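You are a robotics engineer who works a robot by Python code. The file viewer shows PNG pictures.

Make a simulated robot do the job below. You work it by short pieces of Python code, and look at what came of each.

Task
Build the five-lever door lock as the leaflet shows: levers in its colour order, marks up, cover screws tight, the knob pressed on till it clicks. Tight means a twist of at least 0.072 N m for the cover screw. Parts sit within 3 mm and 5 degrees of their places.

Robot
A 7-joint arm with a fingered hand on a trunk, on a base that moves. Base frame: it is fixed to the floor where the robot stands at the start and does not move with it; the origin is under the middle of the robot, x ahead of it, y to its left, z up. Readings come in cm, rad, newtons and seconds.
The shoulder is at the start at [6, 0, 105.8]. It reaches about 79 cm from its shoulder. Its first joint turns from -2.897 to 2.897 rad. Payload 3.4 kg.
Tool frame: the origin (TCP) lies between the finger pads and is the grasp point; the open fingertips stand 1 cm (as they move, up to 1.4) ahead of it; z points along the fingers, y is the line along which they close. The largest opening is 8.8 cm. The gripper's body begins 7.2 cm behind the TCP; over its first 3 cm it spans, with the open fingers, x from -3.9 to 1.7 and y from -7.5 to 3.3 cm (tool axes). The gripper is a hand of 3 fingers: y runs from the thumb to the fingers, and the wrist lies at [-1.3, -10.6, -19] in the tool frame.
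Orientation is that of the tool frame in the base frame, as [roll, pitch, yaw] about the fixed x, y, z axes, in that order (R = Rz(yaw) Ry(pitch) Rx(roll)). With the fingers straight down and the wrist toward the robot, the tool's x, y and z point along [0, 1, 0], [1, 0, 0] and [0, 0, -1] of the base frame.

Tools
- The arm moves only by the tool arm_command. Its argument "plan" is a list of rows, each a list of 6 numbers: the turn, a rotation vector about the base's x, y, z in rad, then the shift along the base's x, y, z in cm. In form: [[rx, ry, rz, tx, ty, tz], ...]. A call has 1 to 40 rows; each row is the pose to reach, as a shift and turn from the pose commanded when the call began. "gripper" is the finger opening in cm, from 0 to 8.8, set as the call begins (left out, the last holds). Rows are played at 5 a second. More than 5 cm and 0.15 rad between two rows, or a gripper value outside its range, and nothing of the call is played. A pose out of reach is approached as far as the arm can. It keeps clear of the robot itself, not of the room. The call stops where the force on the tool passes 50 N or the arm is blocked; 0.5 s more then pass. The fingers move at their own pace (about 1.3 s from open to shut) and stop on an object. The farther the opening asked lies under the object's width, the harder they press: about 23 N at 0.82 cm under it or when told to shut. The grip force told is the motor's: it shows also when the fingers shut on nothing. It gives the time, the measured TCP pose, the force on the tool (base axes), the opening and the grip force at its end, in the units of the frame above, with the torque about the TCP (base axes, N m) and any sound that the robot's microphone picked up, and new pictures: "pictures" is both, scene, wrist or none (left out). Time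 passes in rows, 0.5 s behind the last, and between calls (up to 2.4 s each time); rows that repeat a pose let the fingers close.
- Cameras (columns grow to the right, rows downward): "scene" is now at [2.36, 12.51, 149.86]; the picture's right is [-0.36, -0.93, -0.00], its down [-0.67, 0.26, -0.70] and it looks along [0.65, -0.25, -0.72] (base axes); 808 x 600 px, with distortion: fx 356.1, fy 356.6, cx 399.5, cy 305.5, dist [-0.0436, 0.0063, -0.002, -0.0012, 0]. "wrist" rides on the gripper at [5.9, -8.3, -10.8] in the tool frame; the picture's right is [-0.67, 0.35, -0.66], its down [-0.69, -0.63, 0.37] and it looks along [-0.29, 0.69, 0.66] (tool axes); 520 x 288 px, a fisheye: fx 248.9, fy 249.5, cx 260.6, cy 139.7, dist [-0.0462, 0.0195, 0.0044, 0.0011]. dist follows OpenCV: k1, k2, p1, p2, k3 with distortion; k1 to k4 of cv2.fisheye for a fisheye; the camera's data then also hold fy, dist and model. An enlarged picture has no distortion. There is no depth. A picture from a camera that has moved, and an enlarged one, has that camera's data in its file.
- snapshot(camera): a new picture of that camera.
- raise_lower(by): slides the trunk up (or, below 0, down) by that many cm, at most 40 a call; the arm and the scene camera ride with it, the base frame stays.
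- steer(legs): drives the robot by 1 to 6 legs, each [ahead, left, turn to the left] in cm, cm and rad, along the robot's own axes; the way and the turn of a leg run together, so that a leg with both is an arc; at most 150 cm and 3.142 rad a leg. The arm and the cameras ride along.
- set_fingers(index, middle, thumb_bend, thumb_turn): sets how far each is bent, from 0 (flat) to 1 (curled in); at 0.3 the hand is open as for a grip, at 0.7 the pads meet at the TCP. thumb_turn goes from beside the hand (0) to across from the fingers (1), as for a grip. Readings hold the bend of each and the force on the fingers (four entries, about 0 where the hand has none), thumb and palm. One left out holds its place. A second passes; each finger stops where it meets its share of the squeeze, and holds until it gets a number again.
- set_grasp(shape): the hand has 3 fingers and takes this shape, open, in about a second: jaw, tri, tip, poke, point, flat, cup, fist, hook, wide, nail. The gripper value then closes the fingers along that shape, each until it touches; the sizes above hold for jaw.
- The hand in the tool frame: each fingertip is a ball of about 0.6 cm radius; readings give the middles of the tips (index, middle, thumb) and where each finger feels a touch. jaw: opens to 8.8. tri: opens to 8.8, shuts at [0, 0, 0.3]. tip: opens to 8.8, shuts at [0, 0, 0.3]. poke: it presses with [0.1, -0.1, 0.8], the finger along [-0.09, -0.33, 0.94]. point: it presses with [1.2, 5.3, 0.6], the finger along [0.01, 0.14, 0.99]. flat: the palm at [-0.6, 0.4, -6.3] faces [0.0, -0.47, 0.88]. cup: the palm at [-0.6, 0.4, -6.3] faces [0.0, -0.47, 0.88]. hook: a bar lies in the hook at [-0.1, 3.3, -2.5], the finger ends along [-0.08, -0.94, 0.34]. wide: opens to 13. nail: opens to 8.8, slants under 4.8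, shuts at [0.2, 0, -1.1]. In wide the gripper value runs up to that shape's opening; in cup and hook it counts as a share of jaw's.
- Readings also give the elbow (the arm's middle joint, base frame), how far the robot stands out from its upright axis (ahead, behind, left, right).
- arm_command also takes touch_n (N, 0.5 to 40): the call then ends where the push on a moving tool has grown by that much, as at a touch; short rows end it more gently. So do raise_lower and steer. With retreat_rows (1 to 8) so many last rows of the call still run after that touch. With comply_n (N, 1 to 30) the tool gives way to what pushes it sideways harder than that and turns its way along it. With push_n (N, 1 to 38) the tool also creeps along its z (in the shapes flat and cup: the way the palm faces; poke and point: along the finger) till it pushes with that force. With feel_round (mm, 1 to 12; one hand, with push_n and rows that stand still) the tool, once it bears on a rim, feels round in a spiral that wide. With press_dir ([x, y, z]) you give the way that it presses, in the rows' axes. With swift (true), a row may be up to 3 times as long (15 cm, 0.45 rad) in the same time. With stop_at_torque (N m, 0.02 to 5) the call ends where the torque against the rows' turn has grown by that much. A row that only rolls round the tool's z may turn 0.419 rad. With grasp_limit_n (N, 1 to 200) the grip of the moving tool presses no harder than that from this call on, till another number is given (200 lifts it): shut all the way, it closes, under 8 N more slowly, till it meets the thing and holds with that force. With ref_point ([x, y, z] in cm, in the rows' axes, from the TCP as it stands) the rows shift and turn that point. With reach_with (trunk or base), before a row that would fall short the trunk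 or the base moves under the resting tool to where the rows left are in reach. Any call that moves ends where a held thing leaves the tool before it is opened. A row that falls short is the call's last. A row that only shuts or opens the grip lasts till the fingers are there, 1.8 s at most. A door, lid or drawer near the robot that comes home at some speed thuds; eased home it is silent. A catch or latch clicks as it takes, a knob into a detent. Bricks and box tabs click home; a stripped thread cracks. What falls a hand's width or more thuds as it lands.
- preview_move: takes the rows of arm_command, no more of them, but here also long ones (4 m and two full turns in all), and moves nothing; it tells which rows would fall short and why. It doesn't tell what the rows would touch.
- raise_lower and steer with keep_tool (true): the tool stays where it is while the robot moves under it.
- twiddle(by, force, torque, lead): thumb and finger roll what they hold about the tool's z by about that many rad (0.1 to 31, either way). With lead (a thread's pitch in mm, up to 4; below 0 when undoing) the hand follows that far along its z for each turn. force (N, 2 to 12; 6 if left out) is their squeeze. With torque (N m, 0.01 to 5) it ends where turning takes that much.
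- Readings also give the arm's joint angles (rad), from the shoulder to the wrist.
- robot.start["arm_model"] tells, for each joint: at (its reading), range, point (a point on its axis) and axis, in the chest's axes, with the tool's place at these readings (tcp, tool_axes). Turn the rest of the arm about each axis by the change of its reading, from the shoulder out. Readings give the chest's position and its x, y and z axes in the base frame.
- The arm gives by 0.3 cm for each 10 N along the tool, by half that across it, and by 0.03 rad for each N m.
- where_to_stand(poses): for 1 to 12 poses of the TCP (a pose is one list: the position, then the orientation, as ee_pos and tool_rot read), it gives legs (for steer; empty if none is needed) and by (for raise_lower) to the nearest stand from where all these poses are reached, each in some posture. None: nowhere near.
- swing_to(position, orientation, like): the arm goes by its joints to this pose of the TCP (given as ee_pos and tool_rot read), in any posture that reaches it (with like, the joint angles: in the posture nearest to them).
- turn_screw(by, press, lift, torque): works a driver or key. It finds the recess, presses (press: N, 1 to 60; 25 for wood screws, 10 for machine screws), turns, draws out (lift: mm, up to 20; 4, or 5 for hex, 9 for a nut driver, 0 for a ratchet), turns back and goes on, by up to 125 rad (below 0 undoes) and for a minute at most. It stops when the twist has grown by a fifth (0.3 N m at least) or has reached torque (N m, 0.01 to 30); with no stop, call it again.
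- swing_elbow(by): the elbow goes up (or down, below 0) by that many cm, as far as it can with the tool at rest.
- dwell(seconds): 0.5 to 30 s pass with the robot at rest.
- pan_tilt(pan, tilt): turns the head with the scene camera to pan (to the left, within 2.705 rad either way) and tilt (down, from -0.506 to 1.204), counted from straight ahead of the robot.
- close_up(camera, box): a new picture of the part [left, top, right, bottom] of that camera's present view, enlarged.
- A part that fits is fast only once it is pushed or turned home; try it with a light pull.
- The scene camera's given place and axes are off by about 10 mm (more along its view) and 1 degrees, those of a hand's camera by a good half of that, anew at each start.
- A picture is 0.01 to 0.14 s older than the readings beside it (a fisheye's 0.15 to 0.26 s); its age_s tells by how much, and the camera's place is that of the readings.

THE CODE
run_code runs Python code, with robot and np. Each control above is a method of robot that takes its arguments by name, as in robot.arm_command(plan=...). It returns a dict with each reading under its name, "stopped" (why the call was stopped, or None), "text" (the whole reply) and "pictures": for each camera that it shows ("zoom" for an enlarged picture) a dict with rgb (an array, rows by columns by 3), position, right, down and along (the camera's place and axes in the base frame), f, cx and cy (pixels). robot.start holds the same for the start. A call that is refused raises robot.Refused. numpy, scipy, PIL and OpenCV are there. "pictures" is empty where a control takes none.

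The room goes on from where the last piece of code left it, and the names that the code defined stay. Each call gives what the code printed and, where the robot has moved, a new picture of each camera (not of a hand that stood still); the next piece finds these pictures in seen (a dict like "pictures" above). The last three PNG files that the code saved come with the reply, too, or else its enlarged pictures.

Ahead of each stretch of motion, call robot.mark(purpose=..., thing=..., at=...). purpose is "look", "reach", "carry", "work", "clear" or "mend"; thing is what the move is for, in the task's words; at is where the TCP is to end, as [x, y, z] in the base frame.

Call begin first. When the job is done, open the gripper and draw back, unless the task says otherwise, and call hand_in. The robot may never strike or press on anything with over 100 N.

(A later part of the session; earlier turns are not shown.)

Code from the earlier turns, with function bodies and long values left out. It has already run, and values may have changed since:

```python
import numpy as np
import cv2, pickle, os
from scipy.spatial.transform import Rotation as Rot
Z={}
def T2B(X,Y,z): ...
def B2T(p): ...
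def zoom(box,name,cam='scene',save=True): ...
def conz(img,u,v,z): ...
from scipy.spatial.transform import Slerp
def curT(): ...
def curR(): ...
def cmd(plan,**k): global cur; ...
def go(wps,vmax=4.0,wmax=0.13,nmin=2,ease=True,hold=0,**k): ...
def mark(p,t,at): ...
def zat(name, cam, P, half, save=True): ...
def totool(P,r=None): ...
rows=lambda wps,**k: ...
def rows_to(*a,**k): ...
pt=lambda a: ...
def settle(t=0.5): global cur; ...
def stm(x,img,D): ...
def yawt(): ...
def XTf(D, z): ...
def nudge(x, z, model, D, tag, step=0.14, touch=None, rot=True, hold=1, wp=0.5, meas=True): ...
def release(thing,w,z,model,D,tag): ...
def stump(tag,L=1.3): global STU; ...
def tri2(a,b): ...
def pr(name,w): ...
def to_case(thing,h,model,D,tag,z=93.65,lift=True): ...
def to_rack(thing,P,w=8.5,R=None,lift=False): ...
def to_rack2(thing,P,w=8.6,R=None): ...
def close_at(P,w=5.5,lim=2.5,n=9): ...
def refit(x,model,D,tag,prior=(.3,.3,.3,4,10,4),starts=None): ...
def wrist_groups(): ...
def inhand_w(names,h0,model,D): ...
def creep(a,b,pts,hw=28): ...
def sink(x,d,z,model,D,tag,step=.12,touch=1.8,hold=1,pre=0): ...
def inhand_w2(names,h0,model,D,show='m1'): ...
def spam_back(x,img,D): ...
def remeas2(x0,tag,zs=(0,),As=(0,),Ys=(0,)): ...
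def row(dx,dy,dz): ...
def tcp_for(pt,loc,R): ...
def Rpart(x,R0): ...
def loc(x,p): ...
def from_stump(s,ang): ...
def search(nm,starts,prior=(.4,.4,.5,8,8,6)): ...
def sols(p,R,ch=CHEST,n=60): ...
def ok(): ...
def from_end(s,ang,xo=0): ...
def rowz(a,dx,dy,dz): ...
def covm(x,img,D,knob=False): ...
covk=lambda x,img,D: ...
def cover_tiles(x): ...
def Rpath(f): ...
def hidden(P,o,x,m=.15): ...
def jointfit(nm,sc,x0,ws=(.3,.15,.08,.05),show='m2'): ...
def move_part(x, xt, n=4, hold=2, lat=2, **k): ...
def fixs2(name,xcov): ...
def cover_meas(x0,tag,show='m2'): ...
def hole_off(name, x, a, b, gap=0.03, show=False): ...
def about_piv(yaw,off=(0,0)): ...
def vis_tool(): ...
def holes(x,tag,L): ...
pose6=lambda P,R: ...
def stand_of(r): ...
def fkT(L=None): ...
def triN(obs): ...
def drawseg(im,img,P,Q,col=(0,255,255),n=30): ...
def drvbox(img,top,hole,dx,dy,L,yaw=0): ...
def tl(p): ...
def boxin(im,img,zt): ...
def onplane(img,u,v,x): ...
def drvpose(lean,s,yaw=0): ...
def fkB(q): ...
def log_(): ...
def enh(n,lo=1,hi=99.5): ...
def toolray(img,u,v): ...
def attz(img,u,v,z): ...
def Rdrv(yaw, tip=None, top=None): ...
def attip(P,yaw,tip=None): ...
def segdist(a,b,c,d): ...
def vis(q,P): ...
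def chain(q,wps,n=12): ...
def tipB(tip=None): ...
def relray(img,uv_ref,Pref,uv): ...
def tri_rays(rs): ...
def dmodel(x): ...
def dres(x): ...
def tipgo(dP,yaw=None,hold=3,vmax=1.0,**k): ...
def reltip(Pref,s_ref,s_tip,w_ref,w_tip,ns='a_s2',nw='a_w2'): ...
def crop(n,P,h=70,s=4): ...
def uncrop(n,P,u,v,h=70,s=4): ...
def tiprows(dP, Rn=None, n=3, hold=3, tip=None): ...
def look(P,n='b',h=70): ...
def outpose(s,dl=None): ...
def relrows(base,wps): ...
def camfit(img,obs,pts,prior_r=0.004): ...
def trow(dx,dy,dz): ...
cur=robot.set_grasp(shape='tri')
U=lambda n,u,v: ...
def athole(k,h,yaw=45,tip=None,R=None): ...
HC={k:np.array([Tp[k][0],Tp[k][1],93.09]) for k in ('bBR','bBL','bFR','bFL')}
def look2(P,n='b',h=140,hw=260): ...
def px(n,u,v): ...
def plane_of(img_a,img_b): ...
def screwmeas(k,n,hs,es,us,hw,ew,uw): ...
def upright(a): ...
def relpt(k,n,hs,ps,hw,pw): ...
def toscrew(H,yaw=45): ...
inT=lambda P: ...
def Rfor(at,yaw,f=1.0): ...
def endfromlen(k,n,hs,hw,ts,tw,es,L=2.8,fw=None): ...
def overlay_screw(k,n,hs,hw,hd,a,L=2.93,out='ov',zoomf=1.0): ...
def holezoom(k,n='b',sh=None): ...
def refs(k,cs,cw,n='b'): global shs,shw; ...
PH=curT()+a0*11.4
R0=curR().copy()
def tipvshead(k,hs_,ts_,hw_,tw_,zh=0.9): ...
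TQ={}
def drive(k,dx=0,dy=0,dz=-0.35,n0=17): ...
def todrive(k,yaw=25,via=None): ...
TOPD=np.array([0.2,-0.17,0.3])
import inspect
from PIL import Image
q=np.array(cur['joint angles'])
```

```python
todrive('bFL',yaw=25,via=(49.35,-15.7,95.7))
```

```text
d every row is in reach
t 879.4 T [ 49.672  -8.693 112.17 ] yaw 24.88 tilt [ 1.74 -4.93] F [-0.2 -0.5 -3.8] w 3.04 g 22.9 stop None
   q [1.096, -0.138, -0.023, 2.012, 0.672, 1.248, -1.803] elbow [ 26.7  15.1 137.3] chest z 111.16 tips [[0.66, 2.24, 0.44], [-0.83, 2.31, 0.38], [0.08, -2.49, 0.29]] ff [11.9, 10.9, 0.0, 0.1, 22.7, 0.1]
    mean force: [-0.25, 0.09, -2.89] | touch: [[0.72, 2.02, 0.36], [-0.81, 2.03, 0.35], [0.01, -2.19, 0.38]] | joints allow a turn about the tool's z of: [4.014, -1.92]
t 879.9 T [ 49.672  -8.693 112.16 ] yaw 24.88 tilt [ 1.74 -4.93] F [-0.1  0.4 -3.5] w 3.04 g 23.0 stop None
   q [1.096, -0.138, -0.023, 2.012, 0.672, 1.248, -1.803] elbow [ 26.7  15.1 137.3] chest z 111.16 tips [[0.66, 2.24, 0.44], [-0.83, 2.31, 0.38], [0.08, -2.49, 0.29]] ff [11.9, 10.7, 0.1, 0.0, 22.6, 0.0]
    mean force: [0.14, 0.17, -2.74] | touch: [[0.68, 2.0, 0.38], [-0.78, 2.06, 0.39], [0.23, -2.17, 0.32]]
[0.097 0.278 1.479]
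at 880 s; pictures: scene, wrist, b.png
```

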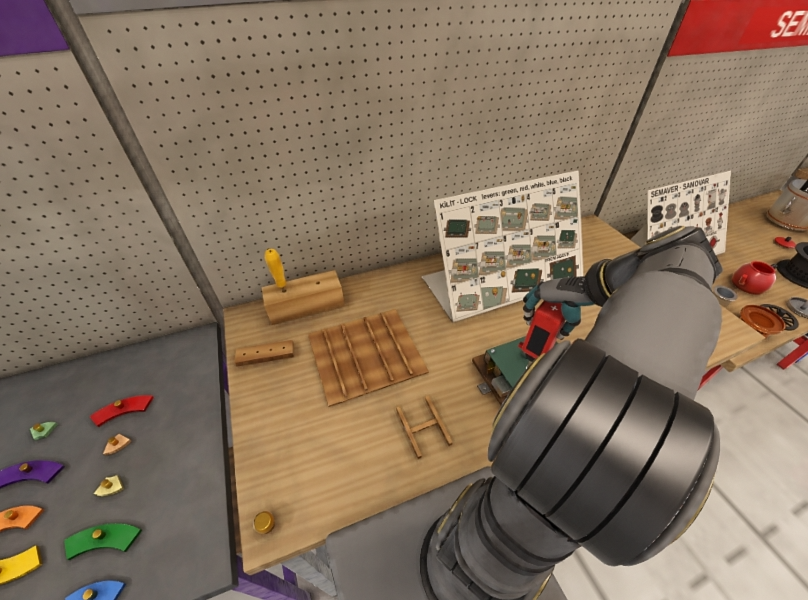

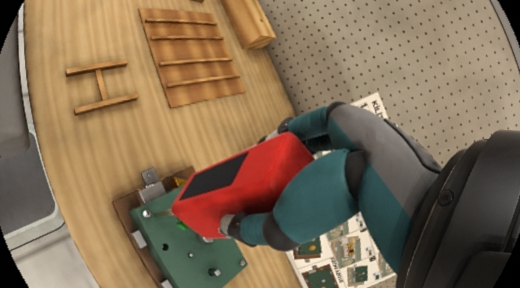

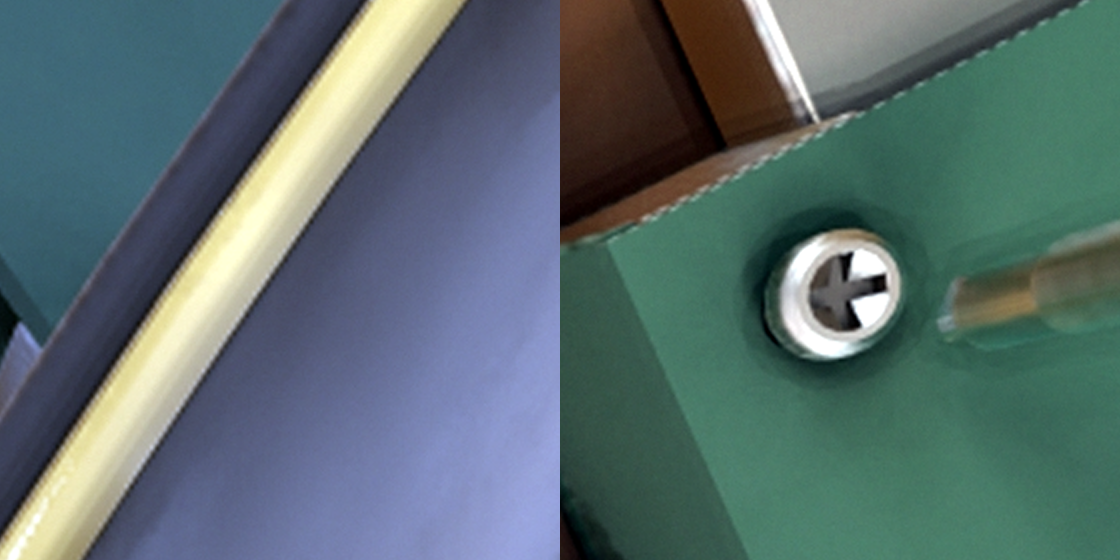

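```python
k='bFL'
hw=px('b',853,290);tw=px('b',940,326)
for z in (17.2,17.5,17.8):
    t=attz('b_w',tw[1],tw[2],z);P=tipB(t)
    for zh in (0.8,0.9,1.0):
        H=B2T(conz('b_w',hw[1],hw[2],HC[k][2]+zh))
        print(z,t.round(2),zh,(H-HC[k]).round(2),'tip-head',(P-H).round(2))
zoom([130,190,190,250],'w_tip8','wrist');zoom([130,110,330,260],'w_drv8','wrist')
```

```text
17.2 [ 0.96 -0.19 17.2 ] 0.8 [ 0.16 -0.14  0.8 ] tip-head [ 0.05 -0.41  1.06]
17.2 [ 0.96 -0.19 17.2 ] 0.9 [ 0.12 -0.13  0.9 ] tip-head [ 0.09 -0.42  0.96]
17.2 [ 0.96 -0.19 17.2 ] 1.0 [ 0.09 -0.12  1.  ] tip-head [ 0.12 -0.44  0.86]
17.5 [ 0.91 -0.11 17.5 ] 0.8 [ 0.16 -0.14  0.8 ] tip-head [ 0.16 -0.45  0.76]
17.5 [ 0.91 -0.11 17.5 ] 0.9 [ 0.12 -0.13  0.9 ] tip-head [ 0.2  -0.46  0.66]
17.5 [ 0.91 -0.11 17.5 ] 1.0 [ 0.09 -0.12  1.  ] tip-head [ 0.23 -0.47  0.56]
17.8 [ 0.86 -0.02 17.8 ] 0.8 [ 0.16 -0.14  0.8 ] tip-head [ 0.27 -0.49  0.47]
17.8 [ 0.86 -0.02 17.8 ] 0.9 [ 0.12 -0.13  0.9 ] tip-head [ 0.3  -0.5   0.37]
17.8 [ 0.86 -0.02 17.8 ] 1.0 [ 0.09 -0.12  1.  ] tip-head [ 0.34 -0.51  0.27]
at 880 s; pictures: w_tip8.png, w_drv8.png
```

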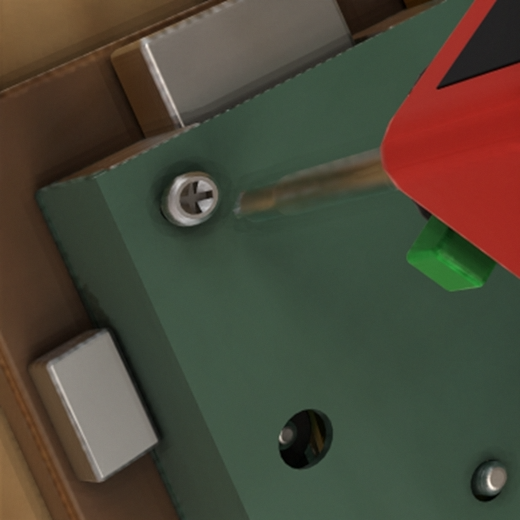

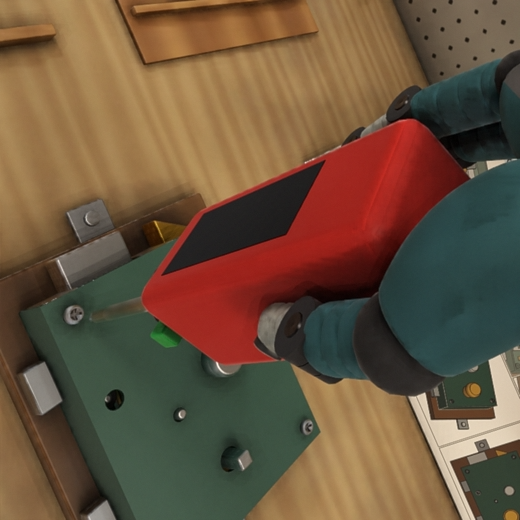

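```python
print(TQ)
TIP=np.array([0.9,-0.1,17.55])
mark('reach','cover screw',curT()+[-0.5,1.2,-0.2])
cmd(tiprows([-0.2,0.44,-0.22],Rdrv(25),n=3,hold=3));ok();settle(0.5)
look2(HC[k]+[0,0,1.1],h=140,hw=140);print(tipB()-HC[k])
```

```text
{'bBR': [(862.0, np.float64(-0.88), 0.01), (862.9, np.float64(-0.91), 0.0), (863.8, np.float64(-1.01), 0.01), (864.5, np.float64(-1.17), 0.18)], 'bFR': [(875.1, np.float64(-1.05), 0.06), (876.0, np.float64(-1.14), 0.3)]}
t 881.3 T [ 49.714  -9.033 112.03 ] yaw 24.94 tilt [ 0.74 -2.5 ] F [ 0.1  0.1 -3.1] w 3.04 g 23.2 stop None
   q [1.096, -0.087, -0.028, 1.969, 0.667, 1.283, -1.782] elbow [ 27.3  13.9 137.4] chest z 111.16 tips [[0.66, 2.24, 0.44], [-0.83, 2.31, 0.38], [0.08, -2.49, 0.29]] ff [11.8, 10.9, 0.1, 0.0, 22.7, 0.1]
    mean force: [0.03, 0.11, -2.84] | touch: [[0.68, 1.94, 0.47], [-0.85, 1.95, 0.4], [0.16, -2.19, 0.29]] | joints allow a turn about the tool's z of: [3.84, -1.92]
t 881.8 T [ 49.711  -9.064 112.02 ] yaw 25.06 tilt [ 0.7  -2.52] F [ 0.  -0.5 -3.3] w 3.04 g 23.0 stop None
   q [1.096, -0.086, -0.028, 1.967, 0.667, 1.283, -1.782] elbow [ 27.3  14.1 137.4] chest z 111.16 tips [[0.66, 2.24, 0.44], [-0.83, 2.31, 0.38], [0.25, -2.58, 0.24]] ff [12.1, 10.6, 0.0, 0.0, 22.5, 0.0]
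    mean force: [-0.15, 0.12, -3.47] | touch: [[0.67, 1.96, 0.46], [-0.77, 1.98, 0.37], [0.14, -2.15, 0.28]]
[ 0.046 -0.238  1.359]
at 882 s; pictures: scene, wrist, b.png
```

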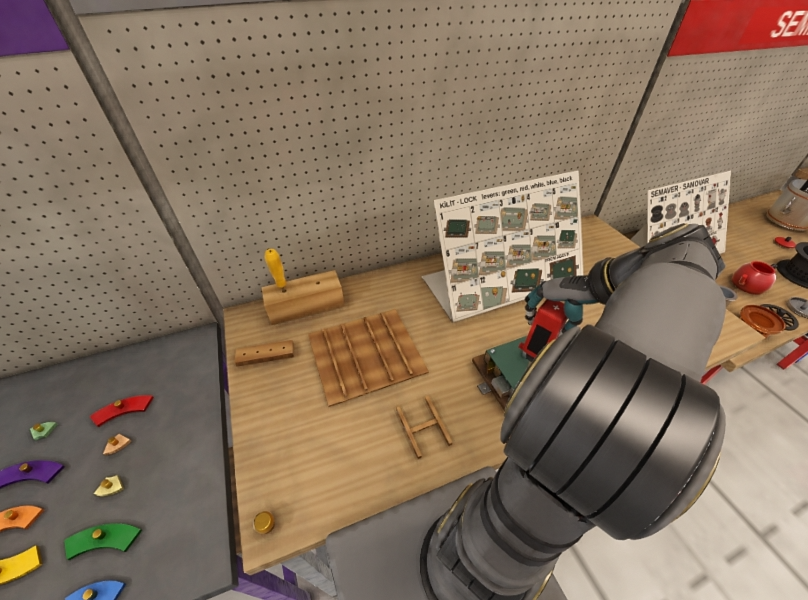

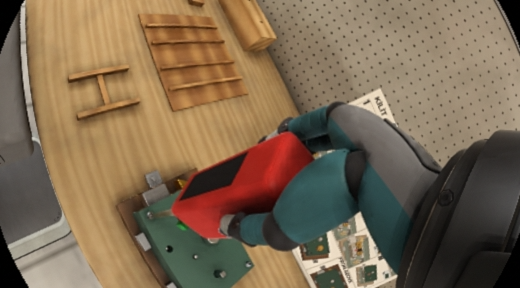

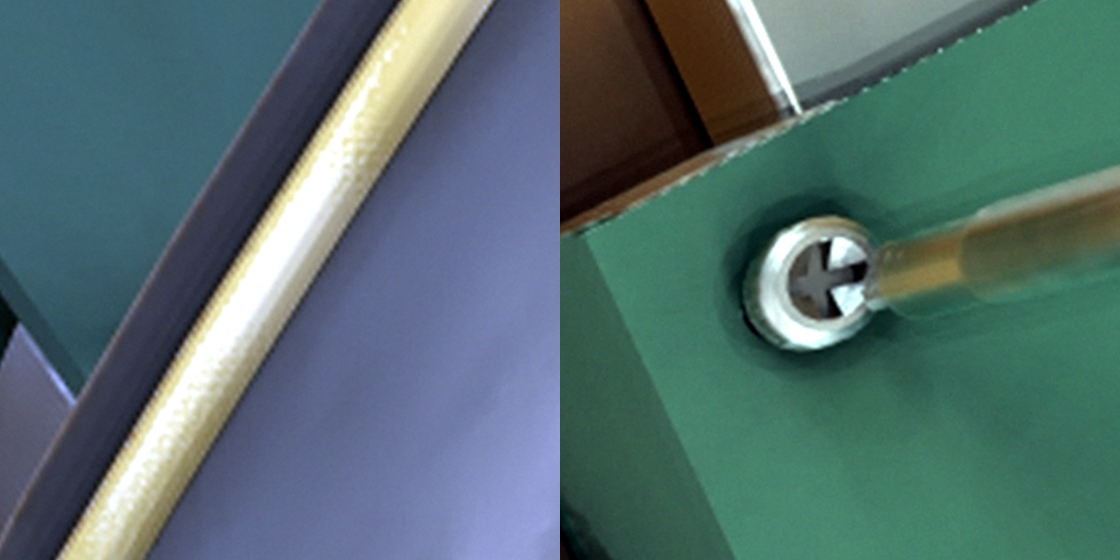

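```python
print(cur['time_s'],curT(),fkT())
hw=px('b',832,278);tw=px('b',866,301)
for z in (17.3,17.55,17.8):
    t=attz('b_w',tw[1],tw[2],z);P=tipB(t)
    for zh in (0.85,0.95):
        H=B2T(conz('b_w',hw[1],hw[2],HC[k][2]+zh))
        print(z,t.round(2),zh,(H-HC[k]).round(2),'tip-head',(P-H).round(2))
zoom([136,200,166,230],'w_tip9','wrist')
```

```text
881.8 [ 49.711  -9.064 112.02 ] [ 49.677  -9.348 112.05 ]
17.3 [ 0.99 -0.19 17.3 ] 0.85 [0.04 0.02 0.85] tip-head [-0.12 -0.2   0.75]
17.3 [ 0.99 -0.19 17.3 ] 0.95 [0.01 0.03 0.95] tip-head [-0.09 -0.21  0.65]
17.55 [ 0.95 -0.12 17.55] 0.85 [0.04 0.02 0.85] tip-head [-0.04 -0.22  0.51]
17.55 [ 0.95 -0.12 17.55] 0.95 [0.01 0.03 0.95] tip-head [-0.   -0.23  0.41]
17.8 [ 0.9  -0.05 17.8 ] 0.85 [0.04 0.02 0.85] tip-head [ 0.05 -0.24  0.26]
17.8 [ 0.9  -0.05 17.8 ] 0.95 [0.01 0.03 0.95] tip-head [ 0.08 -0.25  0.16]
at 882 s; pictures: w_tip9.png
```

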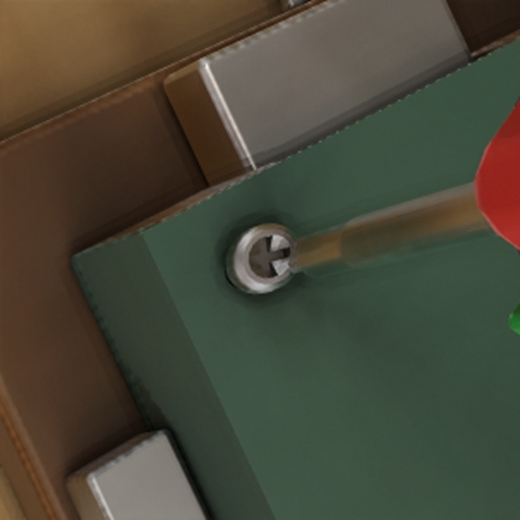

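```python
cmd([row(0.01,0.08,-0.07),row(0.02,0.16,-0.14)]+[row(0.02,0.16,-0.14)]*3);ok()
look2(HC[k]+[0,0,1.1],h=140,hw=140);print(tipB()-HC[k],fkT())
```

```text
t 883.0 T [ 49.812  -8.886 111.87 ] yaw 25.06 tilt [ 0.7  -2.52] F [ 0.9 -0.8 -3.7] w 3.04 g 22.8 stop None
   q [1.094, -0.089, -0.026, 1.976, 0.668, 1.278, -1.782] elbow [ 27.4  13.7 137.4] chest z 111.16 tips [[0.66, 2.24, 0.44], [-0.83, 2.31, 0.38], [0.28, -2.61, 0.27]] ff [12.2, 10.0, 0.1, 0.0, 22.3, 0.0]
    mean force: [0.0, 0.38, -3.31] | touch: [[0.68, 2.04, 0.36], [-0.84, 1.97, 0.4], [0.26, -2.23, 0.18]] | joints allow a turn about the tool's z of: [4.014, -1.92]
[ 0.146 -0.059  1.209] [ 49.722  -9.145 111.87 ]
at 883 s; pictures: scene, wrist, b.png
```

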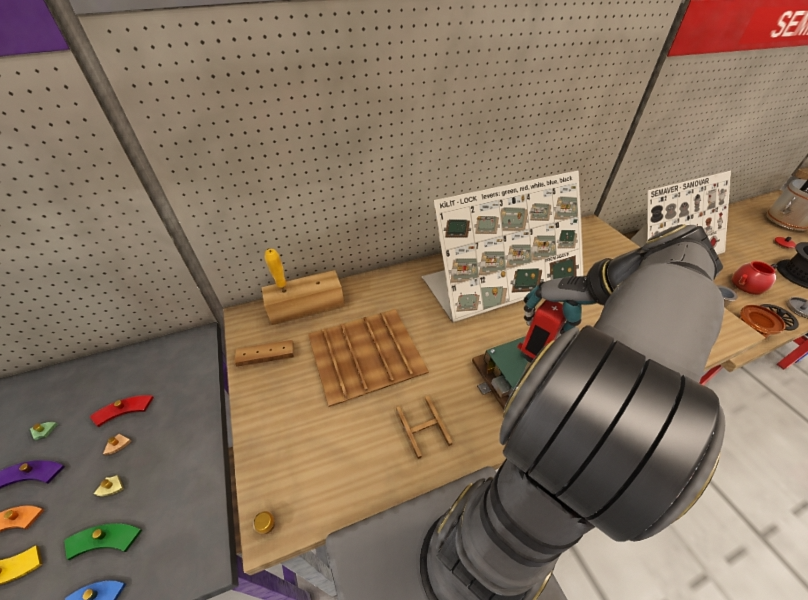

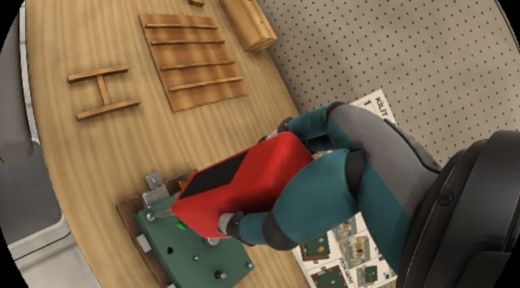

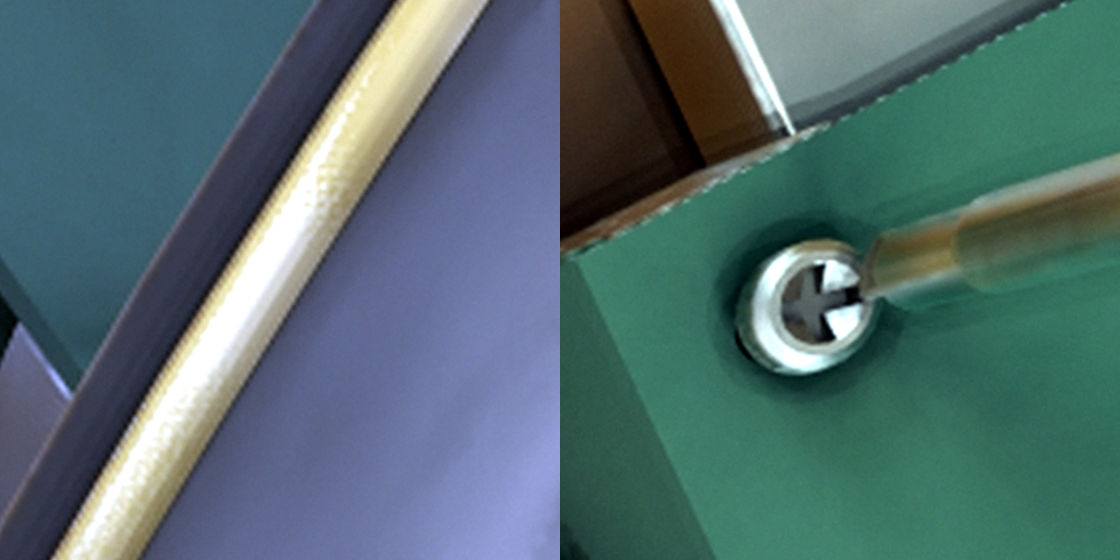

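```python
drive('bFL',-0.07,0.0,dz=-0.5,n0=22);ok()
```

```text
t 888.1 T [ 49.654  -8.955 110.99 ] yaw 24.94 tilt [ 0.92 -2.6 ] F [-0.5 -0.6  6.1] w 3.16 g 23.1 stop None
   q [1.089, -0.084, -0.033, 2.002, 0.675, 1.253, -1.808] elbow [ 27.4  13.5 137.5] chest z 111.17 tips [[0.69, 2.18, 0.29], [-0.83, 2.31, 0.38], [0.11, -2.53, 0.19]] ff [13.0, 10.7, 0.0, 0.1, 23.7, 0.1]
    mean force: [-0.22, -0.19, 8.03] | touch: [[0.73, 1.93, 0.3], [-0.79, 2.02, 0.42], [0.18, -2.25, 0.2]] | joints allow a turn about the tool's z of: [4.014, -1.92]
t 888.9 T [ 49.646  -9.049 110.89 ] yaw 24.94 tilt [ 0.9  -2.55] F [-0.1 -0.1  5.9] w 3.15 g 22.6 stop None
   q [1.089, -0.079, -0.033, 2.0, 0.677, 1.251, -1.81] elbow [ 27.3  13.6 137.1] chest z 111.17 tips [[0.69, 2.18, 0.29], [-0.83, 2.31, 0.38], [0.11, -2.53, 0.19]] ff [12.9, 11.1, 0.0, 0.0, 24.1, 0.0]
    mean force: [0.38, -0.34, 5.63] | touch: [[0.71, 1.9, 0.24], [-0.75, 1.98, 0.44], [0.13, -2.31, 0.21]] | joints allow a turn about the tool's z of: [4.014, -1.92]
t 890.3 T [ 49.728  -9.091 112.27 ] yaw 25.00 tilt [ 0.72 -2.57] F [ 0.5 -0.1 -4. ] w 3.06 g 23.0 stop None
   q [1.086, -0.091, -0.037, 1.963, 0.665, 1.29, -1.775] elbow [ 27.5  13.9 137.6] chest z 111.16 tips [[0.73, 2.41, 0.27], [-0.69, 2.14, 0.38], [0.67, -2.66, 0.27]] ff [13.0, 9.5, 0.0, 0.1, 22.8, 0.0]
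    touch: [[0.68, 1.99, 0.34], [-0.7, 1.86, 0.36], [0.62, -2.17, 0.2]] | joints allow a turn about the tool's z of: [3.84, -1.92]
[(888.1, np.float64(-0.94), -0.01), (888.9, np.float64(-1.03), 0.11)]
at 890 s; pictures: scene, wrist, b.png
```

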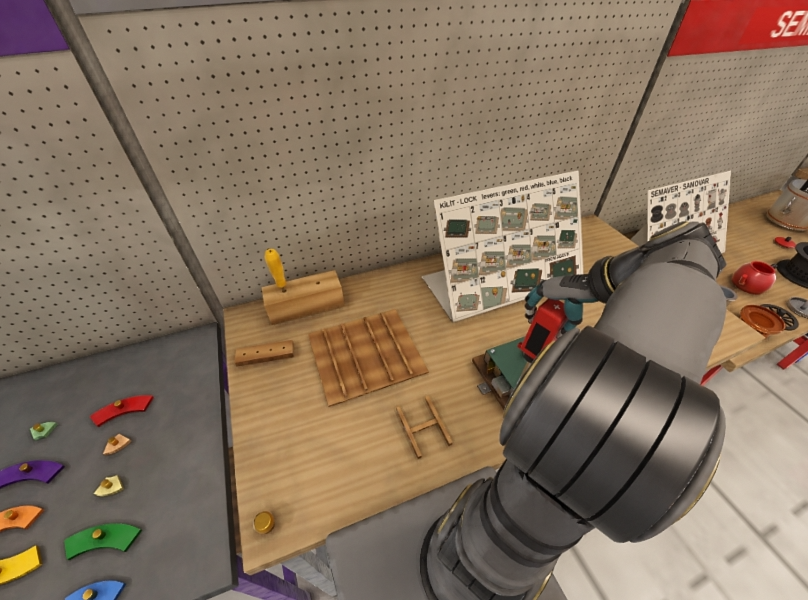

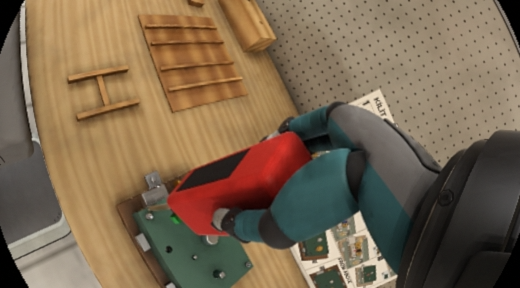

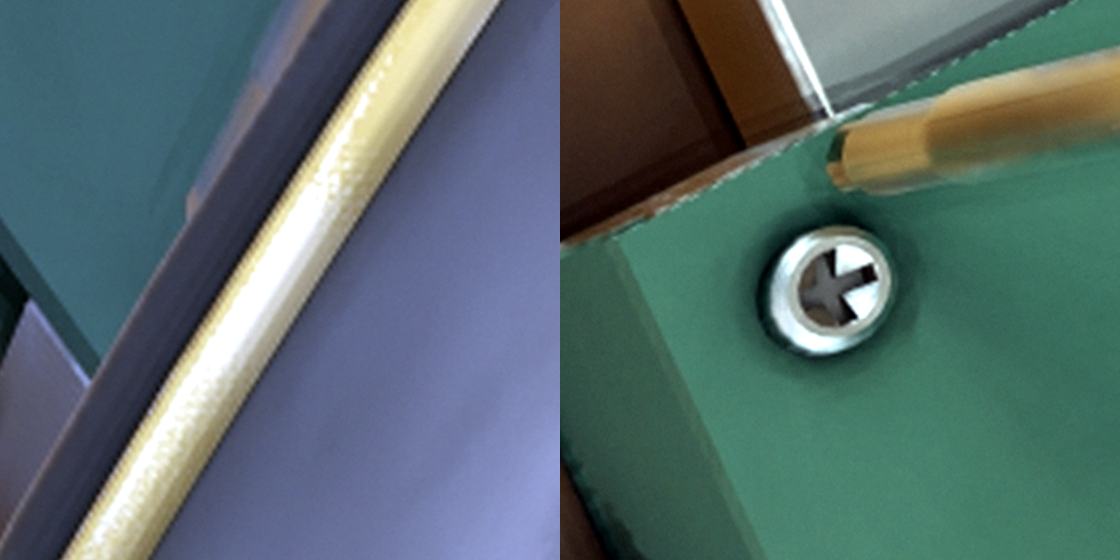

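```python
print(PH,np.degrees(Rot.from_matrix(R0).as_euler('xyz')),B2T(R0[:,2]),B2T(R0[:,1]))
zoom([130,190,190,250],'w_tip10','wrist')
tw=px('b',828,172)
for z in (17.3,17.55): print(attz('b_w',tw[1],tw[2],z).round(2))
def Rcorr(tip,top=None):
    a=tip-(TOPD if top is None else top);a=a/np.linalg.norm(a);ax_=np.cross(a,[0,0,1.])
    return Rot.from_rotvec(ax_/np.linalg.norm(ax_)*np.arccos(a[2])).as_matrix()
def outpose2(s,tip=None,dl=None,off=(0,0,0)):
    tip=TIP if tip is None else tip
    p,R=outpose(s,dl);P=p+B2T(R[:,2])*17.8+np.array(off);Rn=R@Rcorr(tip)
    return P-B2T(Rn@tip),Rn
print(outpose(7.8)[0],outpose2(7.8)[0],outpose2(0)[0])
def midR(Ra,Rb,t): return Slerp([0,1],Rot.from_matrix([Ra,Rb]))(t).as_matrix()
Rh=outpose2(7.8)[1]
def viaT(P,R): return np.array(P,float)-B2T(R@TIP),R
wp=[viaT(tipB()+[0.5,0.8,1.2],curR()),viaT((70,3,98.3),midR(curR(),Rh,0.5)),viaT((87,19,97.6),Rh),outpose2(7.8)]
pr('back',wp);print(len(rows(wp)))
pr('in',wp+[outpose2(s) for s in (6,4,2,0,-0.5)])
q=np.array(cur['joint angles'])
for o in chain(q,wp+[outpose2(s) for s in (6,4,2,0)]): print(o[0].round(2),np.round(o[1],3))
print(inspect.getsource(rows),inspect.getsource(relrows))
```

```text
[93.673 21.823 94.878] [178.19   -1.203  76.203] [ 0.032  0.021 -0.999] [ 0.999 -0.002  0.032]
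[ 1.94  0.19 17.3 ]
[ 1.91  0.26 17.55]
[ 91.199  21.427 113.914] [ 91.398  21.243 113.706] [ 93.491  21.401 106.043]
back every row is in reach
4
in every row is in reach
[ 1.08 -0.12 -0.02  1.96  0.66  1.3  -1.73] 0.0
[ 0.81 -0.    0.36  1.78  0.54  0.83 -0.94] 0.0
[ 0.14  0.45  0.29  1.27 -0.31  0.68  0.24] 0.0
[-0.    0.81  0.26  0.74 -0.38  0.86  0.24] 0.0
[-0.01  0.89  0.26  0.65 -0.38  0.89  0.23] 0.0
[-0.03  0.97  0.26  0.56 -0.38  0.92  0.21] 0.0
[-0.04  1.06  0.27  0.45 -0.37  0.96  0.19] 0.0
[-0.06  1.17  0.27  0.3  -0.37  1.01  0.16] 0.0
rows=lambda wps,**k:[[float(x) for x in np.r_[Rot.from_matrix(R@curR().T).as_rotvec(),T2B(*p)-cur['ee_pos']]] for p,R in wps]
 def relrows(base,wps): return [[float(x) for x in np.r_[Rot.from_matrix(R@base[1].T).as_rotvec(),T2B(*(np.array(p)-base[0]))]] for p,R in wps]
at 890 s; pictures: scene, wrist, w_tip10.png
```

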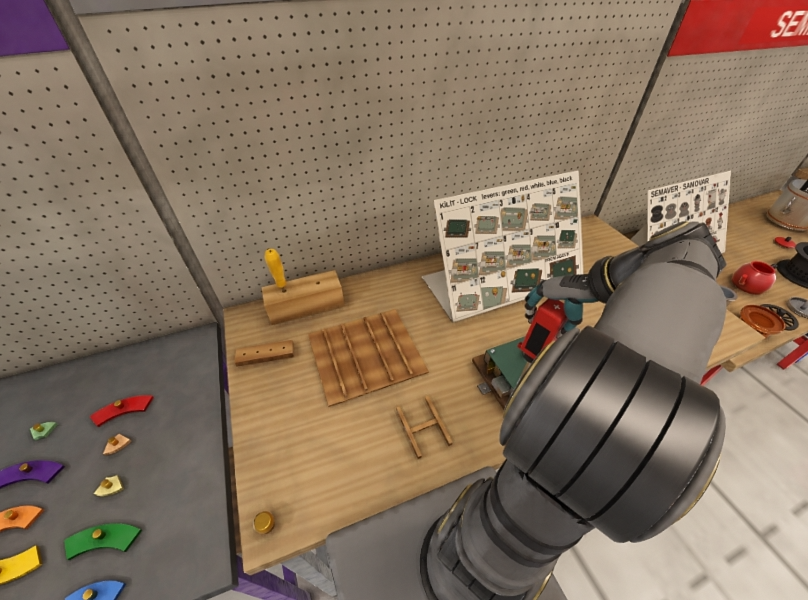

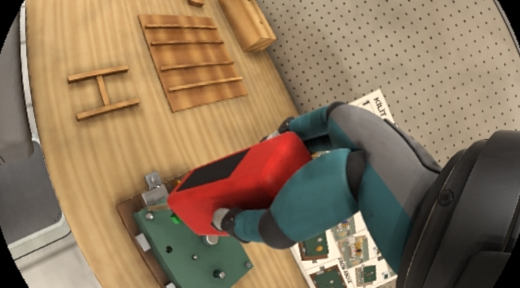

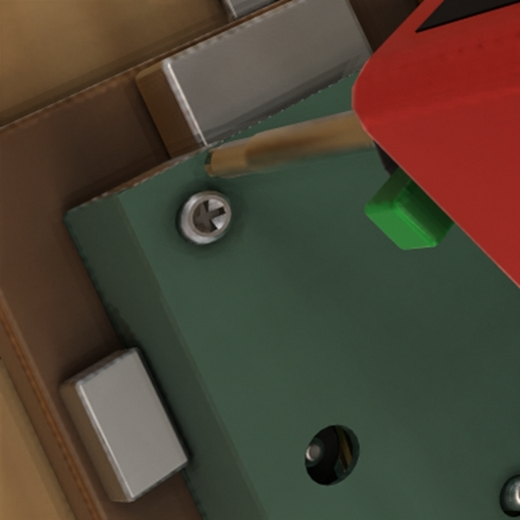

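```python
zoom([136,200,166,230],'w_tip11','wrist',save=False)
Image.fromarray(np.hstack([cv2.resize(enh('w_tip9')[150:370,40:340],None,fx=2.5,fy=2.5,interpolation=cv2.INTER_CUBIC),cv2.resize(enh('w_tip11')[150:370,40:340],None,fx=2.5,fy=2.5,interpolation=cv2.INTER_CUBIC)])).save('cmp.png')
```

```text
at 890 s; pictures: cmp.png
```

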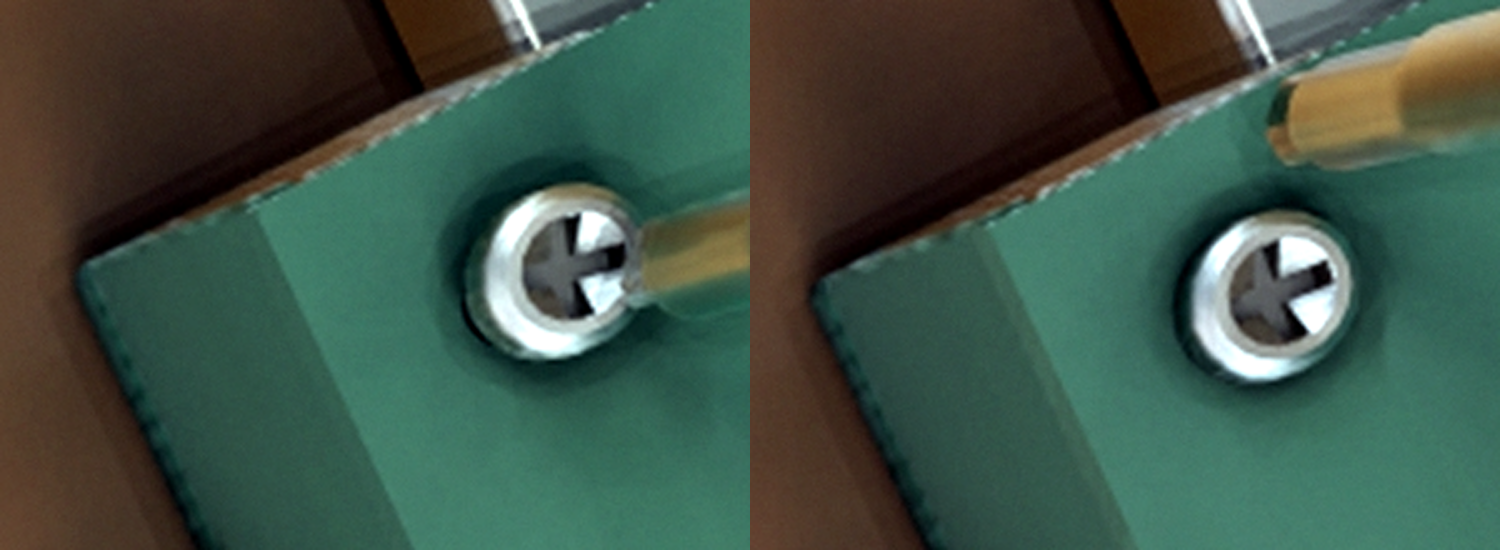

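```python
def headh(img,cuv,huv,Pc,Ph):
    o,d,sh=relray(img,cuv,np.array(Pc),huv);o=B2T(o);d=B2T(d)
    zs=np.linspace(-0.5,2,251);P=o+np.outer((Pc[2]+zs-o[2])/d[2],d);e=np.linalg.norm(P[:,:2]-np.array(Ph[:2]),axis=1);i=e.argmin()
    return round(zs[i],2),round(e[i],3),np.degrees(np.arccos(-d[2])).round(1)
f=lambda u,v:(40+(u+0.5)/2.5-0.5,150+(v+0.5)/2.5-0.5)
Pc=(48.41,-7.74,93.09)
print('FL before',headh('w_tip9',f(256,208),f(577,265),Pc,HC['bFL']))
print('FL after',headh('w_tip11',f(238,226),f(534,289),Pc,HC['bFL']))
Image.fromarray(cv2.resize(enh('w_tip7')[170:330,100:260],None,fx=5,fy=5,interpolation=cv2.INTER_CUBIC)).save('fr.png')
```

```text
FL before (np.float64(0.94), np.float64(0.035), np.float64(19.3))
FL after (np.float64(0.58), np.float64(0.04), np.float64(19.0))
at 890 s; pictures: fr.png
```

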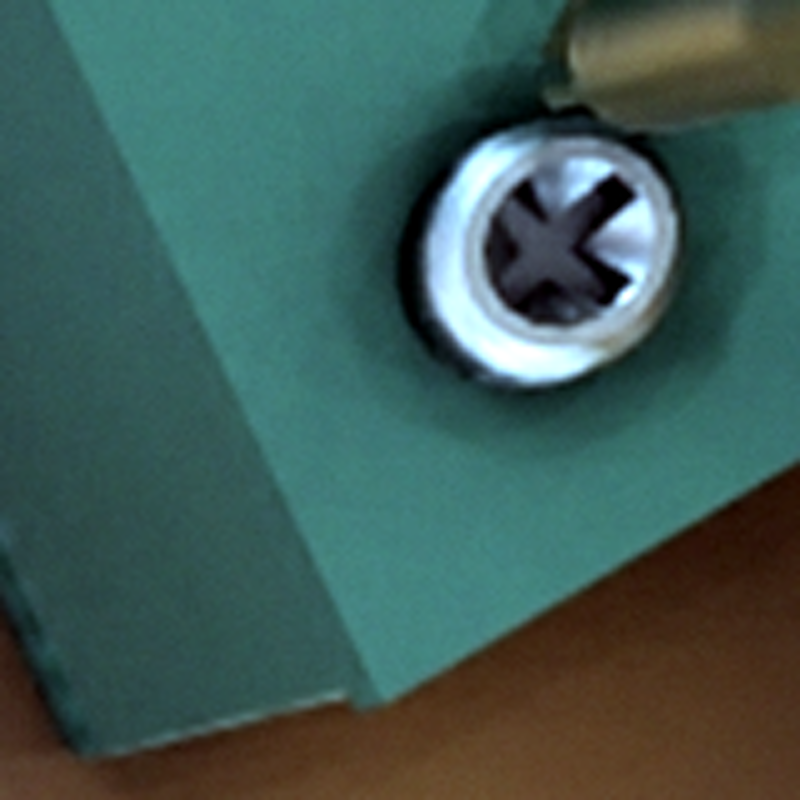

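```python
f5=lambda u,v:(100+(u+0.5)/5-0.5,170+(v+0.5)/5-0.5)
print('FR after',headh('w_tip7',f5(386,704),f5(572,238),(48.41,-23.74,93.09),HC['bFR']))
print(len(rows_to(wp,4.5,0.13,2,True)))
```

```text
FR after (np.float64(0.55), np.float64(0.039), np.float64(18.6))
15
at 890 s; pictures: none, as the robot has not moved
```

```python
TIP=np.array([1.2,0.0,17.55])
Rh=outpose2(7.8)[1]
wp=[viaT(tipB()+[0.5,0.8,1.2],curR()),viaT((70,3,98.3),midR(curR(),Rh,0.5)),viaT((87,19,97.6),Rh),outpose2(7.8)]
mark('carry','screwdriver',outpose2(0)[0])
go(wp,vmax=3.8,hold=3);ok();settle(0.5)
zoom([130,190,190,250],'w_tip12','wrist');zat('s_tip12','scene',PH+[0,0,1],14);print(tipB()-PH)
```

```text
t 895.4 T [ 91.395  21.261 113.8  ] yaw -0.04 tilt [ 6.78 -2.  ] F [-0.1  0.7 -3.2] w 3.06 g 22.4 stop None
   q [-0.002, 0.812, 0.278, 0.731, -0.398, 0.871, 0.239] elbow [ 48.   15.5 126.7] chest z 111.2 tips [[0.81, 2.24, 0.27], [-0.71, 2.25, 0.45], [0.29, -2.49, 0.25]] ff [12.7, 9.5, 0.0, 0.0, 22.6, 0.0]
    mean force: [0.31, 0.05, -3.0] | touch: [[0.79, 1.98, 0.23], [-0.68, 1.98, 0.39], [0.24, -2.22, 0.18]] | joints allow a turn about the tool's z of: [0.524, -0.524]
t 895.9 T [ 91.385  21.258 113.8  ] yaw -0.04 tilt [ 6.78 -2.  ] F [ 0.2  0.1 -3. ] w 3.06 g 22.9 stop None
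   q [-0.002, 0.812, 0.278, 0.733, -0.398, 0.871, 0.239] elbow [ 48.   15.5 126.7] chest z 111.2 tips [[0.81, 2.24, 0.27], [-0.71, 2.25, 0.45], [0.29, -2.49, 0.25]] ff [12.7, 9.6, 0.1, 0.1, 22.6, 0.0]
    mean force: [0.44, -0.24, -3.34] | touch: [[0.75, 2.03, 0.26], [-0.7, 1.97, 0.43], [0.29, -2.17, 0.2]]
[-0.211  0.024  1.464]
at 896 s; pictures: scene, wrist, w_tip12.png, s_tip12.png
```

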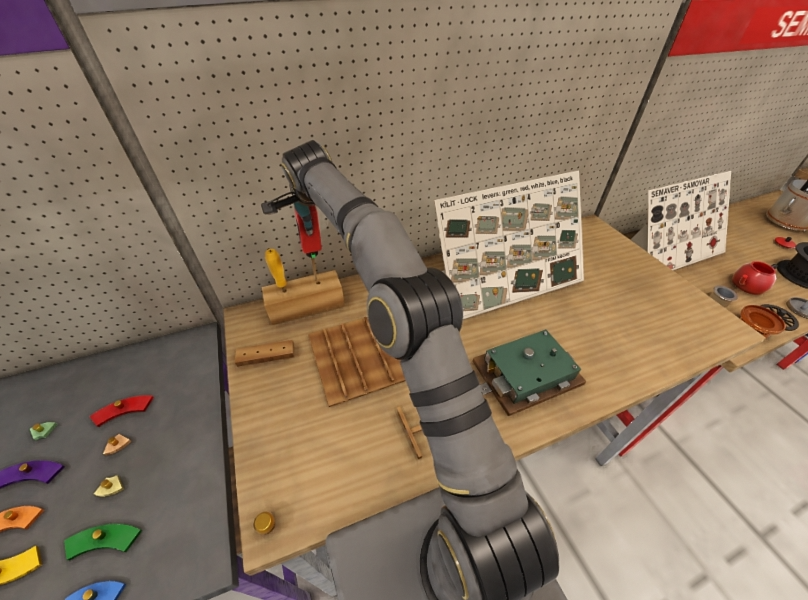

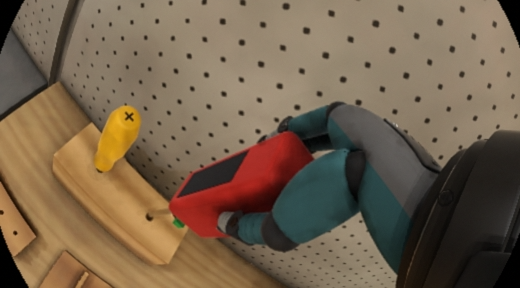

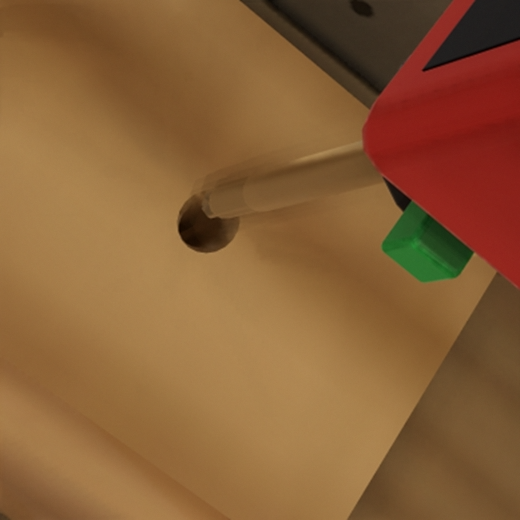

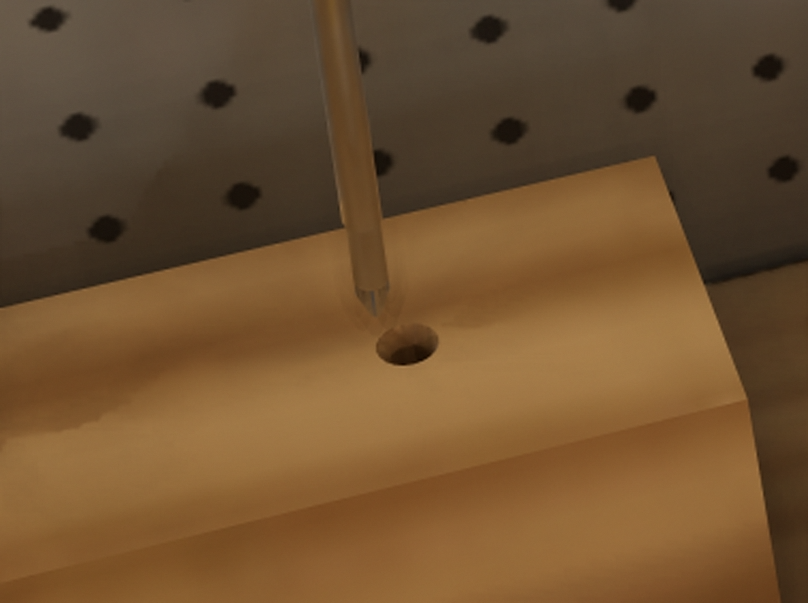

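```python
Ph=np.array([93.55,21.82,94.98])
rs_=relray('s_tip12',(407,344),Ph,(376,321));rw_=relray('w_tip12',(208,223),Ph,(200,202));P,e=tri_rays([rs_,rw_])
print('tip-hole',(P-Ph).round(3),e,'tool',totool(T2B(*P)-rw_[2]).round(2),B2T(rs_[2]).round(2),B2T(rw_[2]).round(2))
zat('s_case9','scene',(54.4,-15.7,93),60);zat('s_knob9','scene',(45,43,89.5),20)
Image.fromarray(enh('w_tip12')).save('wt.png')
```

```text
tip-hole [-0.106  0.468  0.763] [0.031, 0.031] tool [ 1.65 -0.12 18.13] [-0.01 -0.03 -0.01] [0.03 0.01 0.01]
at 896 s; pictures: s_case9.png, s_knob9.png, wt.png
```

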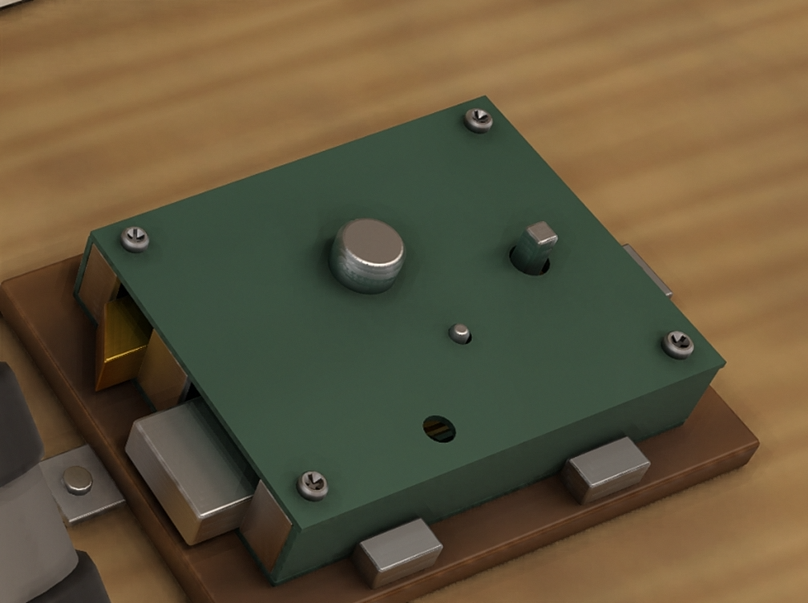

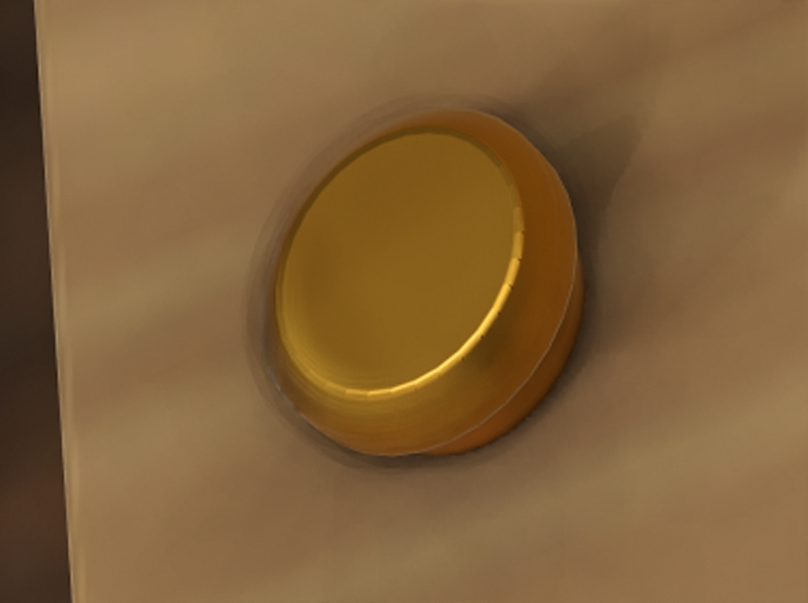

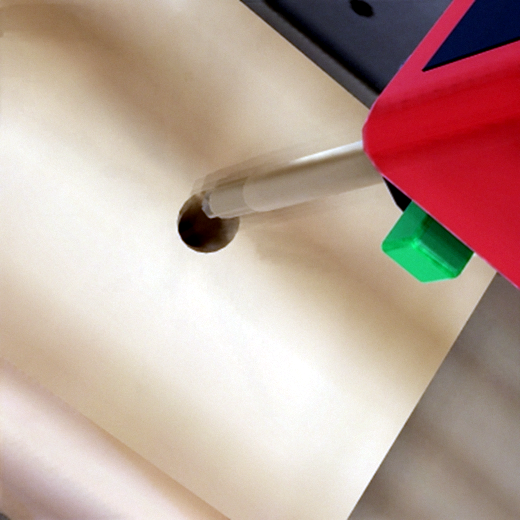

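```python
TIP=np.array([1.65,-0.12,18.05])
Hk=tipB()-np.array([-0.106,0.468,0.763])
def inpose(d):
    s=max(6.4-d,0);R=outpose(s)[1];ax=B2T(R[:,2]);Rn=R@Rcorr(TIP);return Hk+ax*d-B2T(Rn@TIP),Rn
base=(curT(),curR())
w=[inpose(d) for d in (-0.7,-0.6,-0.5,0,0.6,1.3,2.1,2.9,3.7,4.5,5.2,5.8,6.2,6.5,6.8,7.1)]
w[0]=((w[0][0]+base[0])/2,midR(base[1],w[0][1],0.5))
rr=relrows(base,w);print(robot.preview_move(plan=rr)['text'][:300]);print([x[0].round(2) for x in w][::3])
mark('carry','screwdriver',w[-2][0])
cmd(rr,touch_n=2.5);print(tipB()-Hk)
```

```text
every row is in reach
fingertips at the last pose, as now bent (base frame): [[98.1, -1.1, 105.7], [97.8, -2.5, 105.7], [93.4, -0.4, 105.7]]
[array([ 91.41,  21.25, 113.78]), array([ 91.7 ,  21.26, 113.08]), array([ 92.37,  21.3 , 111.03]), array([ 92.96,  21.35, 108.66]), array([ 93.28,  21.39, 106.97]), array([ 93.33,  21.4 , 106.07])]
t 899.0 T [ 92.664  21.416 109.91 ] yaw -0.78 tilt [ 3.48 -3.48] F [-0.6 -0.5 -4.6] w 3.01 g 23.2 stop stopped in row 10: the force on the tool changed by as much as was asked; the commanded pose now lies on the row's line, as far along as the tool got
   q [-0.052, 0.995, 0.253, 0.508, -0.412, 0.967, 0.215] elbow [ 50.5  16.6 122.7] chest z 111.19 tips [[0.81, 2.24, 0.27], [-0.71, 2.25, 0.45], [0.29, -2.49, 0.25]] ff [12.5, 9.7, 0.0, 0.0, 22.1, 0.0]
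    touch: [[0.78, 1.94, 0.28], [-0.69, 2.01, 0.43], [0.36, -2.22, 0.18]] | joints allow a turn about the tool's z of: [0.175, -0.175] | stopped in row 10: the force on the tool changed by as much as was asked; the commanded pose now lies on the row's line, as far along as the tool got
[ 0.155  0.158 -3.232]
at 899 s; pictures: scene, wrist
```

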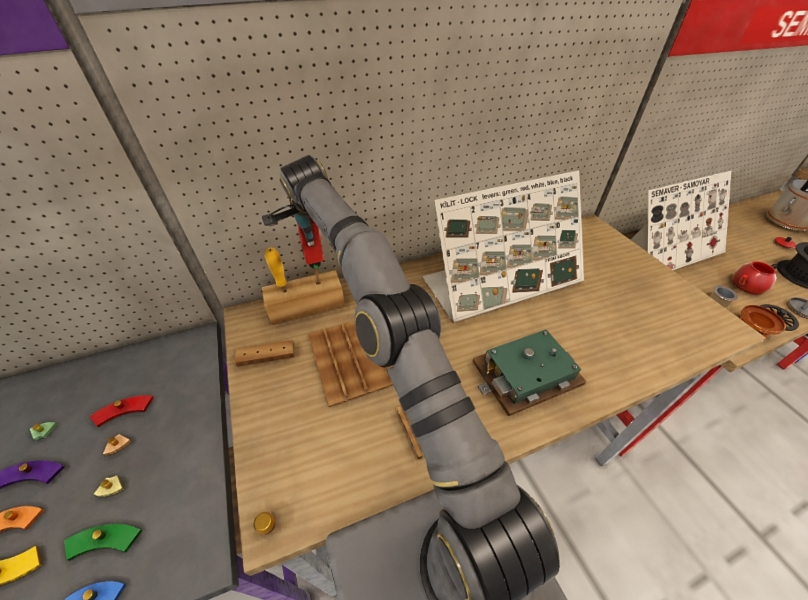

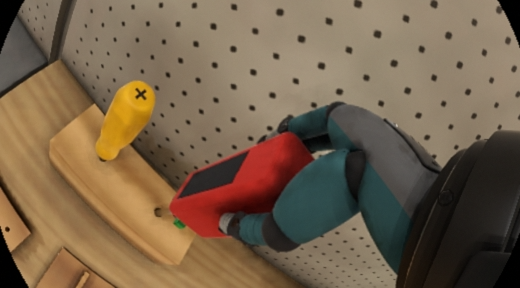

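```python
zoom([130,190,190,250],'w_tip13','wrist');zat('s_tip13','scene',PH+[0,0,2],14)
```

```text
at 899 s; pictures: w_tip13.png, s_tip13.png
```

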